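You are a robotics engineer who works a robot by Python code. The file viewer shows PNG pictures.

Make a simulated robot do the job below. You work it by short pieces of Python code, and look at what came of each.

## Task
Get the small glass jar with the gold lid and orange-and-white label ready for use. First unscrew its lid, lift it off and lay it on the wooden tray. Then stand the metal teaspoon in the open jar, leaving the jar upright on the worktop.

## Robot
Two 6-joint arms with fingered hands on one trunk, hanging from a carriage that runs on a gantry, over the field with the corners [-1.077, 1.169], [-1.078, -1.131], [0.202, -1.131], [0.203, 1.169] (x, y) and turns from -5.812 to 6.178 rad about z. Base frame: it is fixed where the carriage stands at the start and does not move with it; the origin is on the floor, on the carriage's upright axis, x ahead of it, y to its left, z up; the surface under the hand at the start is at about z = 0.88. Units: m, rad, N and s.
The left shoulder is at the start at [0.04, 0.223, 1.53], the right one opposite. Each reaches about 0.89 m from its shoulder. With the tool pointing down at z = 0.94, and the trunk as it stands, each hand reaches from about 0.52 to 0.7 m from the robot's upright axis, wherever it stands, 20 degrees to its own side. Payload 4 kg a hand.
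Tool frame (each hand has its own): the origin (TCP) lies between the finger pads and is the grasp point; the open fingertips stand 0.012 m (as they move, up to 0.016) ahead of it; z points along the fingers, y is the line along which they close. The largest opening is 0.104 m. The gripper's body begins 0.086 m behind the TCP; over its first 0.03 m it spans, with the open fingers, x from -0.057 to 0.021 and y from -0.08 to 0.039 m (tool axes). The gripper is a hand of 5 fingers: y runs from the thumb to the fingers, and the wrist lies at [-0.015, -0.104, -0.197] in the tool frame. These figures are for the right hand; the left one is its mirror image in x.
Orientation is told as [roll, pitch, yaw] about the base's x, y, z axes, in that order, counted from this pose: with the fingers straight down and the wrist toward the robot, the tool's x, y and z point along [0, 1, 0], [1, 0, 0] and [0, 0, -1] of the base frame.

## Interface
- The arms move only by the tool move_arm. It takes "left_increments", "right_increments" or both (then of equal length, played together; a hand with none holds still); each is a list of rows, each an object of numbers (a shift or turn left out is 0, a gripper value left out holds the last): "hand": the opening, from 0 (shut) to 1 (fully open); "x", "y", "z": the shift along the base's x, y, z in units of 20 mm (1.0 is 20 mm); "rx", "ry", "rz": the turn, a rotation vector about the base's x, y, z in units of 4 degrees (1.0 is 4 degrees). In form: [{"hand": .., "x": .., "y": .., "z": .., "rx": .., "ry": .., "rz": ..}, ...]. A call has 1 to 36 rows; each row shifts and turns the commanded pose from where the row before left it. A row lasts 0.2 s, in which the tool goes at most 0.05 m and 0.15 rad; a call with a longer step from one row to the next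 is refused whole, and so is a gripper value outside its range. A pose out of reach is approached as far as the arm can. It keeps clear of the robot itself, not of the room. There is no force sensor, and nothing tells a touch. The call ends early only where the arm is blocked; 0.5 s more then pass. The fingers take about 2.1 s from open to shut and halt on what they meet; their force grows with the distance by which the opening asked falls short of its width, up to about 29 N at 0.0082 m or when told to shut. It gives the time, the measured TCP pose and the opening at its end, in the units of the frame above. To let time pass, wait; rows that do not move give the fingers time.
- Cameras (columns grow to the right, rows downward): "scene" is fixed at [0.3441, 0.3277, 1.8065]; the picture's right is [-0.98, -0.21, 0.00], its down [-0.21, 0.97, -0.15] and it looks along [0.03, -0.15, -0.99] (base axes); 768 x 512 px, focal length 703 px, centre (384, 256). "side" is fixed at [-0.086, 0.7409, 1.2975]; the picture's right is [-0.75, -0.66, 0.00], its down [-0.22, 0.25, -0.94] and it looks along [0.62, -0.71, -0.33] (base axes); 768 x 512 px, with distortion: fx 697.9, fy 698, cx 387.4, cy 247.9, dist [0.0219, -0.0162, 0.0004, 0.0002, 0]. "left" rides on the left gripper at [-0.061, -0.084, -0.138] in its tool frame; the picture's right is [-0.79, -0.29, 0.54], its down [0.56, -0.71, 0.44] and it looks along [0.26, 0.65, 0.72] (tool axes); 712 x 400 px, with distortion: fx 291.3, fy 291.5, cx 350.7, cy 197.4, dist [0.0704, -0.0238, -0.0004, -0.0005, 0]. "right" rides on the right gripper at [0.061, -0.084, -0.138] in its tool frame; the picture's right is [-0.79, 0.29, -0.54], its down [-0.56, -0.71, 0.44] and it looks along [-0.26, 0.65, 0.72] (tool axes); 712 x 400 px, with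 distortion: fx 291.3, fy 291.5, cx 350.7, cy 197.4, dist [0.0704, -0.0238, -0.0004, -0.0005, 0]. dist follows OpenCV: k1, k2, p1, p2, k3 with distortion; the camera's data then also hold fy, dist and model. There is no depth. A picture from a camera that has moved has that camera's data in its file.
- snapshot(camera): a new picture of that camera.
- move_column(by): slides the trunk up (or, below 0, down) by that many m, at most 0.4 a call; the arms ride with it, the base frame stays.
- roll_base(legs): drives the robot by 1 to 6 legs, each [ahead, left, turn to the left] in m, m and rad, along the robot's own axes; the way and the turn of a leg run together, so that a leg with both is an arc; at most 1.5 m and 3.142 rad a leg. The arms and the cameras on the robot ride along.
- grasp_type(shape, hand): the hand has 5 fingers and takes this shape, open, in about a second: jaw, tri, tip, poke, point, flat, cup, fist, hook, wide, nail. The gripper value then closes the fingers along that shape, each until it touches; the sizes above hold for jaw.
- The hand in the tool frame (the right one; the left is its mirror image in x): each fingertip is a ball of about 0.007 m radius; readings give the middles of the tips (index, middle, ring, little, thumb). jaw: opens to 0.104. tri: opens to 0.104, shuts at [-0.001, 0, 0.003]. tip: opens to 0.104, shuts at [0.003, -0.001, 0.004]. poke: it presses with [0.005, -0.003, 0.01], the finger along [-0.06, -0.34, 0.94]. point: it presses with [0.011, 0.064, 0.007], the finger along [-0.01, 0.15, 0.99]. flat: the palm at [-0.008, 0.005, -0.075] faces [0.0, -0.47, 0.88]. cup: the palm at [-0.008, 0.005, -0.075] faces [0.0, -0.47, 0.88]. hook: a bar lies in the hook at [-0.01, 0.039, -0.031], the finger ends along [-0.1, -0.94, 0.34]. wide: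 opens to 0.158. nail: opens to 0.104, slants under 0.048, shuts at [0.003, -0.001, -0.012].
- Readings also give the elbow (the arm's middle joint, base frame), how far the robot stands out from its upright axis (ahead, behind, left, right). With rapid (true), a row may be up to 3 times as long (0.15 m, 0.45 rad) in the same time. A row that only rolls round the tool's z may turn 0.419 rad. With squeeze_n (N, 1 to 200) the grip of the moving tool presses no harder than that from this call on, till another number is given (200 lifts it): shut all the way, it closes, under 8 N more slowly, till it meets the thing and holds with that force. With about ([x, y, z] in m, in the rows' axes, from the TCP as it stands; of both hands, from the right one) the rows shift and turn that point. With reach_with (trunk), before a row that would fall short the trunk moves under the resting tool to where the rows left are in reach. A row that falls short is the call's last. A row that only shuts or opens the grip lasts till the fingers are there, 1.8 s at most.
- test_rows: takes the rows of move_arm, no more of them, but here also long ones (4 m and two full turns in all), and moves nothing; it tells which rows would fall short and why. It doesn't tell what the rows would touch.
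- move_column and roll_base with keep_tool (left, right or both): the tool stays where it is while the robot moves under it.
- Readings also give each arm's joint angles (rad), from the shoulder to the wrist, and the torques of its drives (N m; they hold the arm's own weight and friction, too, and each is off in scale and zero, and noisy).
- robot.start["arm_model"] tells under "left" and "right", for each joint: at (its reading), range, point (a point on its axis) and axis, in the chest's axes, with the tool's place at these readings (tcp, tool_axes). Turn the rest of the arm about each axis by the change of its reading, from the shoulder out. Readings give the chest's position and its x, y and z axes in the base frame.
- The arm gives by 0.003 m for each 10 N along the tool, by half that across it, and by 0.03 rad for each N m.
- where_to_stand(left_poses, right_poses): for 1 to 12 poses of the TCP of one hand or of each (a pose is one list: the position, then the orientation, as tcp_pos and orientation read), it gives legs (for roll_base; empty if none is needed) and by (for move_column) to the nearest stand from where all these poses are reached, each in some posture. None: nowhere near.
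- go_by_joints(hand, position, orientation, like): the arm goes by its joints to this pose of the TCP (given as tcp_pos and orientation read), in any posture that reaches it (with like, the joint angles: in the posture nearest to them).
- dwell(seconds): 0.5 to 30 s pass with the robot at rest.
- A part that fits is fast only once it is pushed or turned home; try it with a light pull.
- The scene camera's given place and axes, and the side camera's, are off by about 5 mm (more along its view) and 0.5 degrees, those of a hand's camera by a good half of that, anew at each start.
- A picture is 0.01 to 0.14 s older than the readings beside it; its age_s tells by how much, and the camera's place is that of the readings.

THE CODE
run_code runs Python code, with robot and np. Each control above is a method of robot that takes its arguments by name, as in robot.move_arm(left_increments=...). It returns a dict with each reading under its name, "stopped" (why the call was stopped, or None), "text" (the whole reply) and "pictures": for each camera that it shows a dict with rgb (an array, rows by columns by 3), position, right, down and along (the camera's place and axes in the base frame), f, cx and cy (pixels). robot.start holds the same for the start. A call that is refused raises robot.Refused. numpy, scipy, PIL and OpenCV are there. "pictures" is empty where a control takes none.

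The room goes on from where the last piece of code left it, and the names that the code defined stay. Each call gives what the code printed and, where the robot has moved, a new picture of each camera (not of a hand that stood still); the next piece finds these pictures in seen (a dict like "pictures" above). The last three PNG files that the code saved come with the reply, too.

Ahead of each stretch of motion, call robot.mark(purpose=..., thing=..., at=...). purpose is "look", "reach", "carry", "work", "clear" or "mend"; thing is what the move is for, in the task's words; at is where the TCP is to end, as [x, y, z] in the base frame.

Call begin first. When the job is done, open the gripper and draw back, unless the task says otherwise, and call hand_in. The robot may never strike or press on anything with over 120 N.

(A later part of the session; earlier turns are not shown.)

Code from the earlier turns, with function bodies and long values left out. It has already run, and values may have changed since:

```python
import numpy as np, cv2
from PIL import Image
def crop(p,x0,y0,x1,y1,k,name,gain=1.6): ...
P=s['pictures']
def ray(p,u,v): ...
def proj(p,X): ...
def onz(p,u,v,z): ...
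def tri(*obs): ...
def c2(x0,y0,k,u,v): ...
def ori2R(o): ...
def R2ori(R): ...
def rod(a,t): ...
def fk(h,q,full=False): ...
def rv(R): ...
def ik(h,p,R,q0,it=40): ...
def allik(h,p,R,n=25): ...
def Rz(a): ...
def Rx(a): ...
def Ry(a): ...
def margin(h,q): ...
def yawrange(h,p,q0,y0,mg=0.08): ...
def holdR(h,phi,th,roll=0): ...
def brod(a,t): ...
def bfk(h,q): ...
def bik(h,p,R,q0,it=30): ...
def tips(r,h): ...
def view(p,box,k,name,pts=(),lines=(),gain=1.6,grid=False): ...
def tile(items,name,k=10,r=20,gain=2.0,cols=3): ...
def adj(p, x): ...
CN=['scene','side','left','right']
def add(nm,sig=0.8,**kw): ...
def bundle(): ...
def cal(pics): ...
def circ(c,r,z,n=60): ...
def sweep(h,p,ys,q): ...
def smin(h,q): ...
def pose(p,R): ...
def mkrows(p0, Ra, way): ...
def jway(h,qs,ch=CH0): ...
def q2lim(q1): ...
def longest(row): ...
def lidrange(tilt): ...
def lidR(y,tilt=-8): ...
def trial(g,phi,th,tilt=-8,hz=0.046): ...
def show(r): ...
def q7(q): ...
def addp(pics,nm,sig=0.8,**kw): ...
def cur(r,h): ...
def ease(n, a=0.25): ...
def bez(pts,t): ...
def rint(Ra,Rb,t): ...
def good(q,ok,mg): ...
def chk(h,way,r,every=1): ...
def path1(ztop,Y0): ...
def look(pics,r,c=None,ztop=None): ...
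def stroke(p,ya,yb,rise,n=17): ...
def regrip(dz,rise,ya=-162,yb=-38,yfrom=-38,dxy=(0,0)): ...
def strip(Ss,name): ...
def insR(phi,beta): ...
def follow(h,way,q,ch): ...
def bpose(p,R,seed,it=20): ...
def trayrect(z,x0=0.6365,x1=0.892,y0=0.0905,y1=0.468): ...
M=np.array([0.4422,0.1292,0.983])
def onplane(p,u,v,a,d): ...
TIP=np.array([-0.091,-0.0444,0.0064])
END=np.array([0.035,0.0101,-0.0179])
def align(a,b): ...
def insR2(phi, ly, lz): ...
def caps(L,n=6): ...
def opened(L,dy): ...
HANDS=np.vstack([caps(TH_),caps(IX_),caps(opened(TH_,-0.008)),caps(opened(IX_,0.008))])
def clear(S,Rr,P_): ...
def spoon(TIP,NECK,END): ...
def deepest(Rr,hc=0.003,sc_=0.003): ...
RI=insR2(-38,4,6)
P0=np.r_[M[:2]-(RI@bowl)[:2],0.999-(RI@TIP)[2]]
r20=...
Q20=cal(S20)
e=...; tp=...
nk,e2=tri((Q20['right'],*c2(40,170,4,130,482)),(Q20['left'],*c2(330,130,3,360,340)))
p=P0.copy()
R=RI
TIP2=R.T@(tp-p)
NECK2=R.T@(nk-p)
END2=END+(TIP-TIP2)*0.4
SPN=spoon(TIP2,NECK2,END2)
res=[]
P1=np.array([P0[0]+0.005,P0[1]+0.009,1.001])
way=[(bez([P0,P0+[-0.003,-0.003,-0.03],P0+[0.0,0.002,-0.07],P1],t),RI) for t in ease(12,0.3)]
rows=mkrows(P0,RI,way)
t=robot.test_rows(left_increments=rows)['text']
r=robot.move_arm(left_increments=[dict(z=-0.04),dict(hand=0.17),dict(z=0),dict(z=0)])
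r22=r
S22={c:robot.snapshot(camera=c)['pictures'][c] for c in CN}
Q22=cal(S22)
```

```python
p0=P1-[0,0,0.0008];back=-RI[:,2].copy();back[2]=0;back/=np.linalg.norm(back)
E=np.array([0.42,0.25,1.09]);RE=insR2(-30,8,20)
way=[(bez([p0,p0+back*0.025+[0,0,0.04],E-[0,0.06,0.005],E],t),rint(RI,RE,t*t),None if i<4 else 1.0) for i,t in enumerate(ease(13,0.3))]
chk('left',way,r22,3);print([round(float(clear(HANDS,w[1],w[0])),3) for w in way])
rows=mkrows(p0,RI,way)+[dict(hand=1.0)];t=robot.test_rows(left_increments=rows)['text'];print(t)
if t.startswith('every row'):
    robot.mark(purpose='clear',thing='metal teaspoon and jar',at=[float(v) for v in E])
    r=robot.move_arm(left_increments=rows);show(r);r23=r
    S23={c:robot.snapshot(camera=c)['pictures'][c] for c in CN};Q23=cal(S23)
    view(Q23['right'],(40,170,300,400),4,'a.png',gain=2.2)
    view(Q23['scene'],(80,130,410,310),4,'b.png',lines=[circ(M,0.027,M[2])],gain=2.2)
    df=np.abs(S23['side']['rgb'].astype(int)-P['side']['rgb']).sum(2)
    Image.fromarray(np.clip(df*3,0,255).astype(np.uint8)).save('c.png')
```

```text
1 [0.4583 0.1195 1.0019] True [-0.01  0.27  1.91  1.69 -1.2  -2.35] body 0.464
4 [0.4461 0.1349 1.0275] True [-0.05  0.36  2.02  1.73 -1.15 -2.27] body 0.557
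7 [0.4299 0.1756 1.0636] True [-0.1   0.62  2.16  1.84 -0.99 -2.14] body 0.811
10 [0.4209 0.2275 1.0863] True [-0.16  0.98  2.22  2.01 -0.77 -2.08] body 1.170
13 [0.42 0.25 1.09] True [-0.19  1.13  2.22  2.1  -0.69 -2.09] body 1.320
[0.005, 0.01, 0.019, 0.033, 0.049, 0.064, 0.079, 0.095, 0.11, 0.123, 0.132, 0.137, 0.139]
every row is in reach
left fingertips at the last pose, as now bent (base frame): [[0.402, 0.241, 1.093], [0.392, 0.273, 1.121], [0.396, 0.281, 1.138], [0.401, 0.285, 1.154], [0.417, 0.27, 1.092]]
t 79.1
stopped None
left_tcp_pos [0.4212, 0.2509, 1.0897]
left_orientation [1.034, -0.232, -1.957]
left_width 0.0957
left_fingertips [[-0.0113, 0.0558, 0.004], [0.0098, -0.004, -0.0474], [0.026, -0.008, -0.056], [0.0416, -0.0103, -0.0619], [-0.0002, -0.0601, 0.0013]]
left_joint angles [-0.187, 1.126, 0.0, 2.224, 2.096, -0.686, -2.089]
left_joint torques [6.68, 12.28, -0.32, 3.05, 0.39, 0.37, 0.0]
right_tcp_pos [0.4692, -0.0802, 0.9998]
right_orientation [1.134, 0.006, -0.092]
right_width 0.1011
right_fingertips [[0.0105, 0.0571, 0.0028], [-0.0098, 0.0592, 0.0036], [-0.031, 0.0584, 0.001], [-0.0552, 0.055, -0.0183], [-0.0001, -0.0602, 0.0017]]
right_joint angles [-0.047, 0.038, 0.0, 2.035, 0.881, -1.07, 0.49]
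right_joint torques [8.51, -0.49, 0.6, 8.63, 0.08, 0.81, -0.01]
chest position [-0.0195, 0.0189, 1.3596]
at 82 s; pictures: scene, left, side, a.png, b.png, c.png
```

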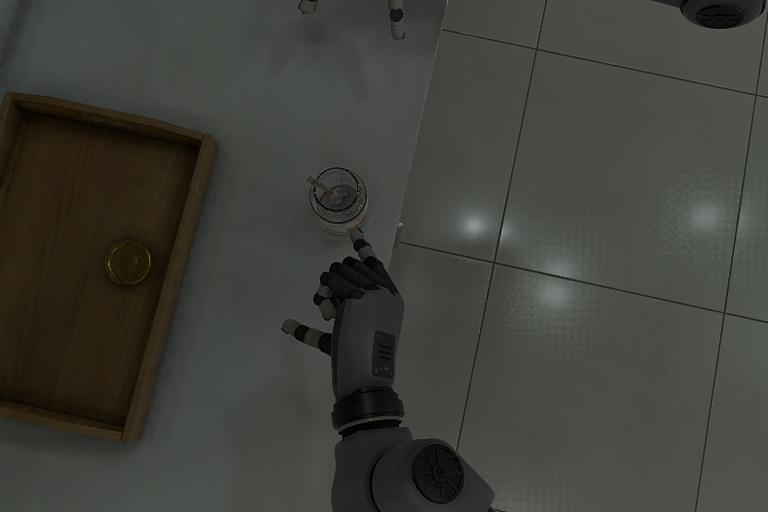

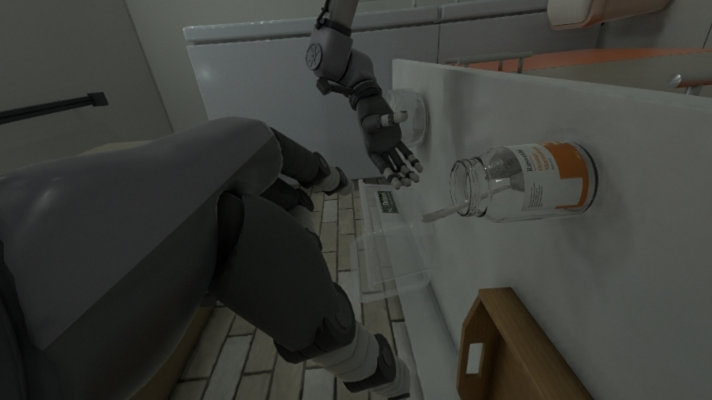

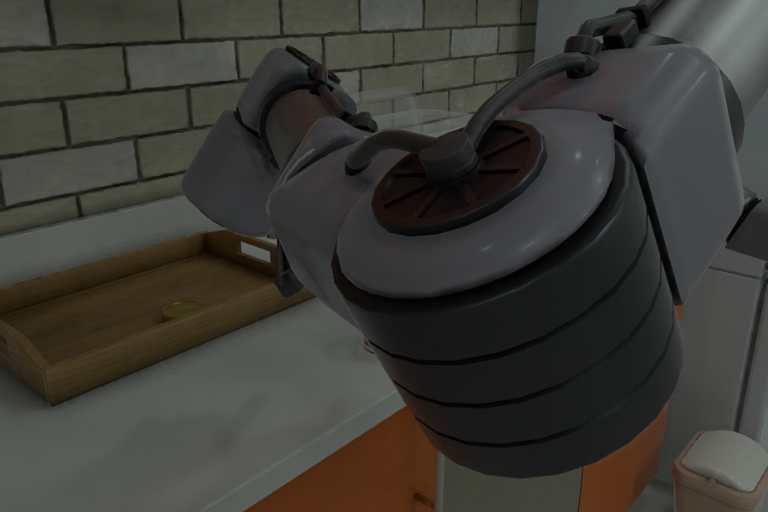

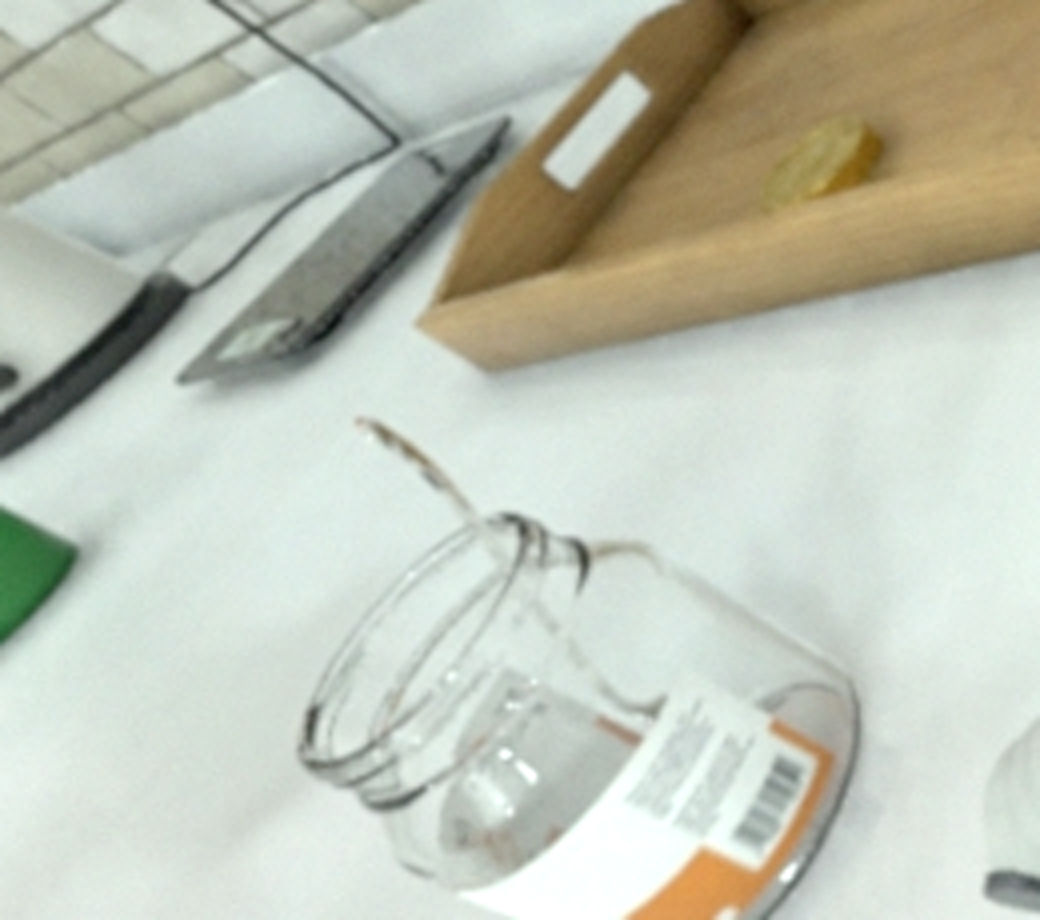

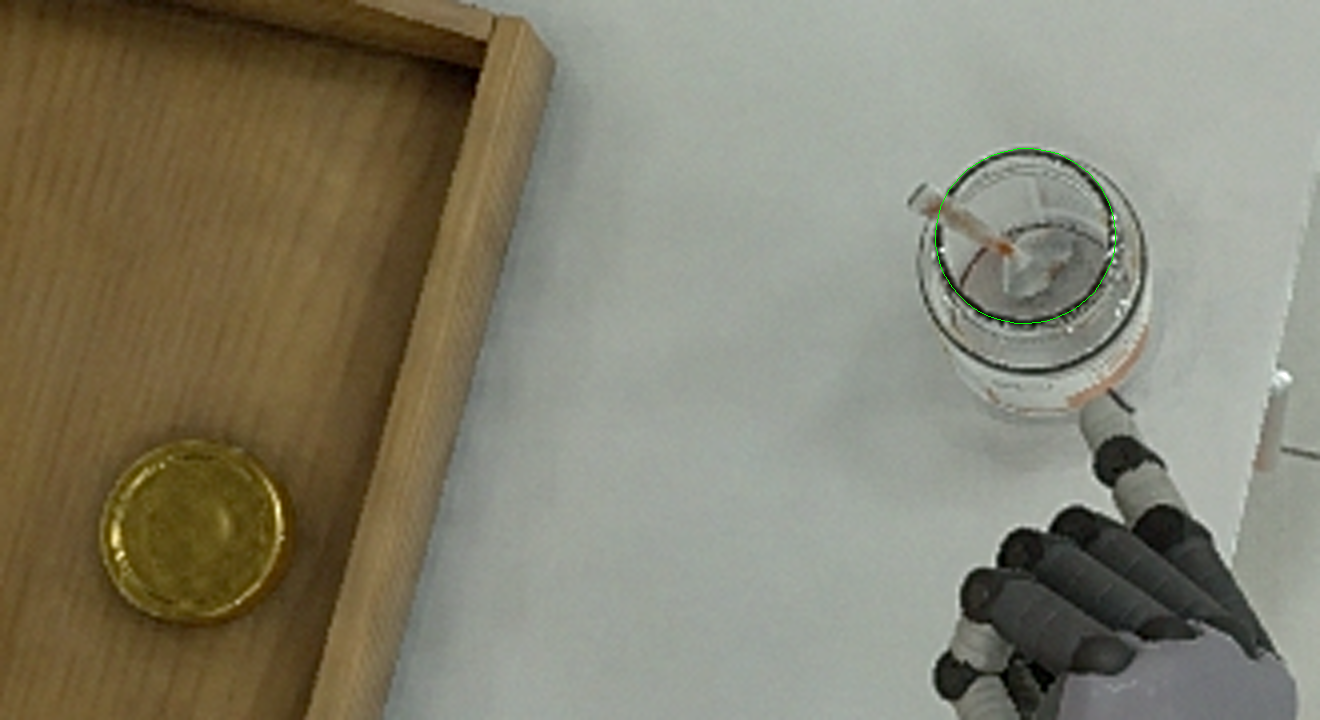

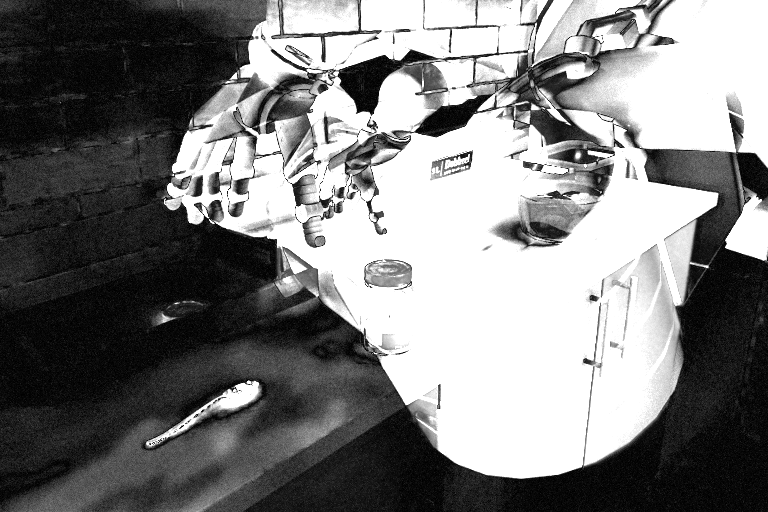

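```python
S24={c:robot.snapshot(camera=c)['pictures'][c] for c in('left','right','scene')}
a=np.hstack([view(S['left'],(410,130,610,240),3,None,gain=2.4) for S in(S23,S24)])
b=np.hstack([view(S['scene'],(290,150,390,240),6,None,gain=2.2) for S in(S23,S24)])
Image.fromarray(np.vstack([a,b])).save('a.png')
```

```text
at 85 s; pictures: a.png
```

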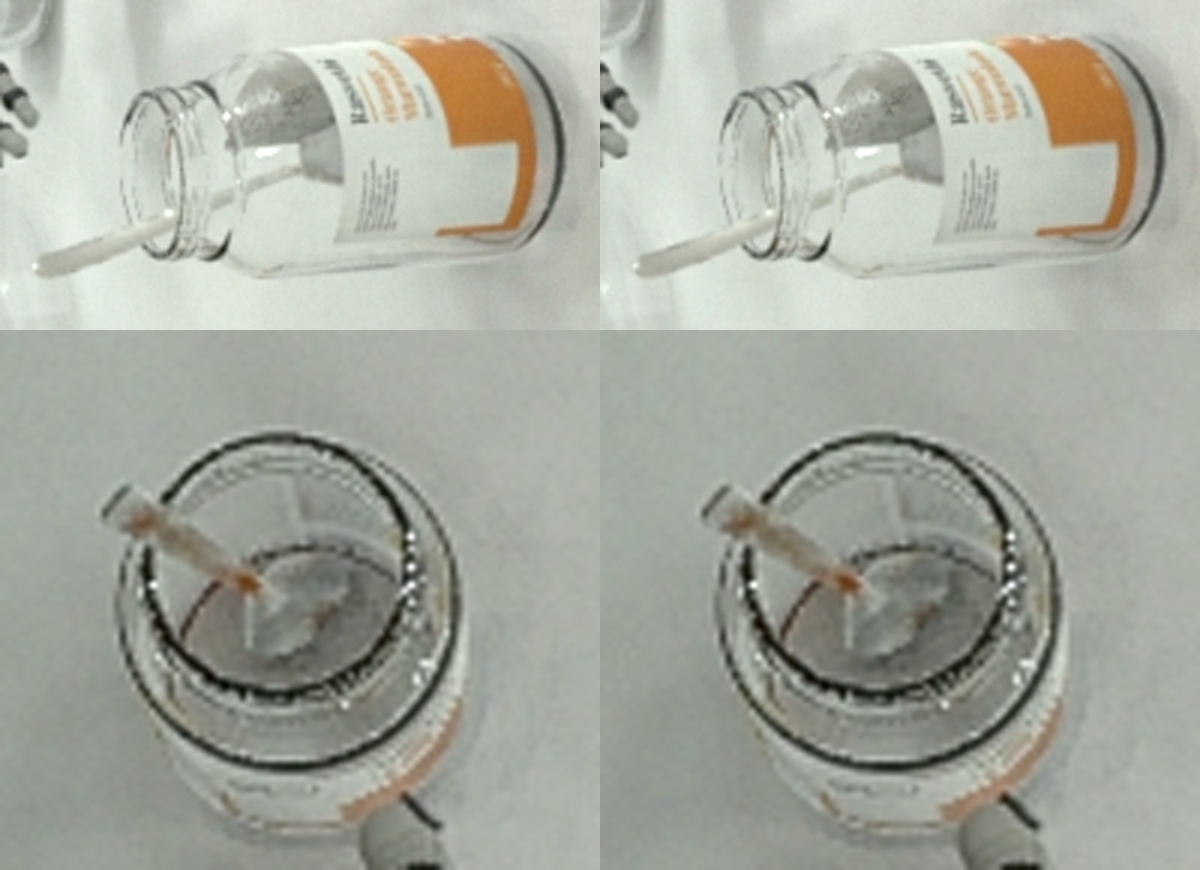

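```python
r=robot.dwell(seconds=10);print(r['t'])
SS=[{c:robot.snapshot(camera=c)['pictures'][c] for c in('left','scene')} for _ in range(2)]
a=np.hstack([view(S['left'],(410,130,610,240),3,None,gain=2.4) for S in SS])
b=np.hstack([view(S['scene'],(290,150,390,240),6,None,gain=2.2) for S in SS])
Image.fromarray(np.vstack([a,b])).save('a.png')
```

```text
96.6
at 99 s; pictures: scene, side, a.png
```

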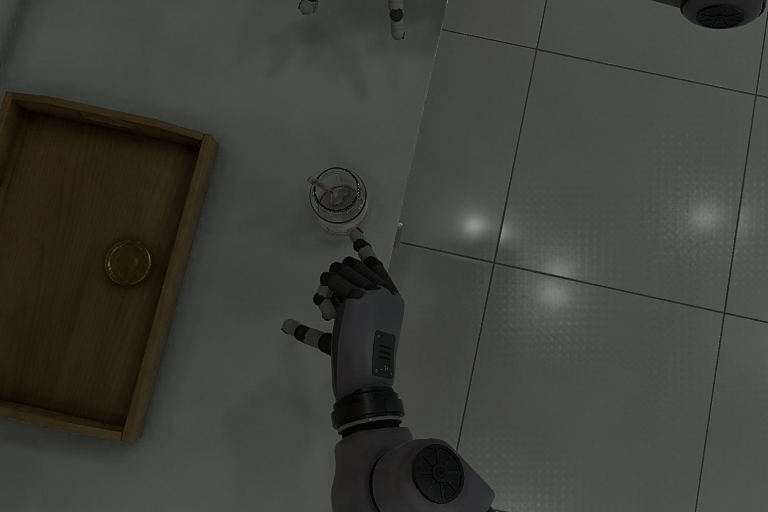

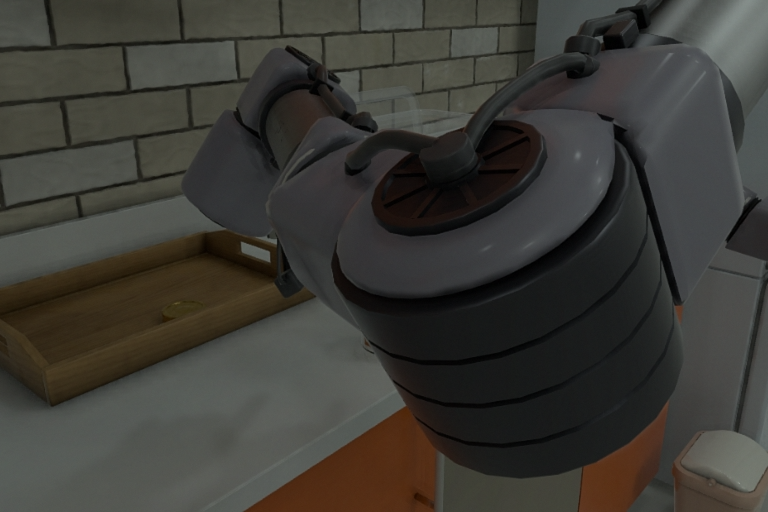

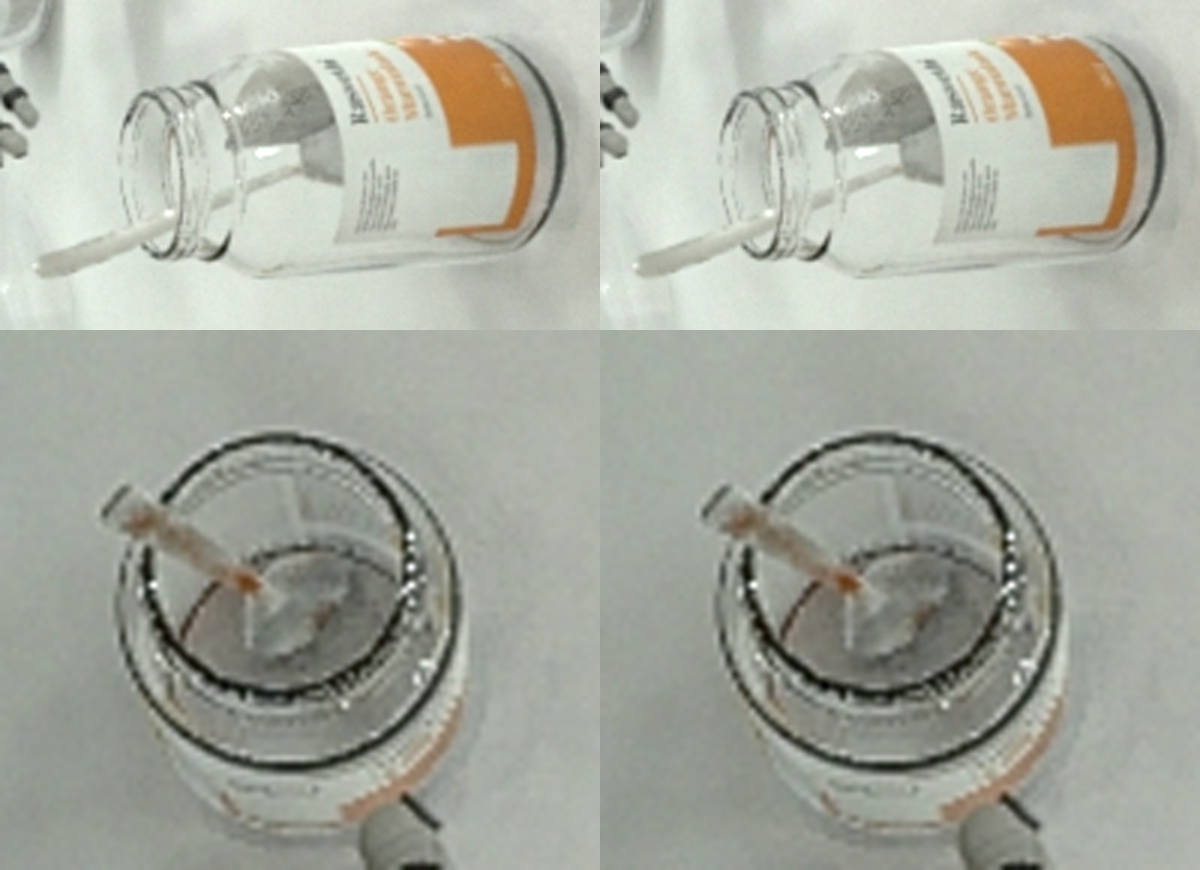

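Request:
hand_in()

```text
Handed in.
```

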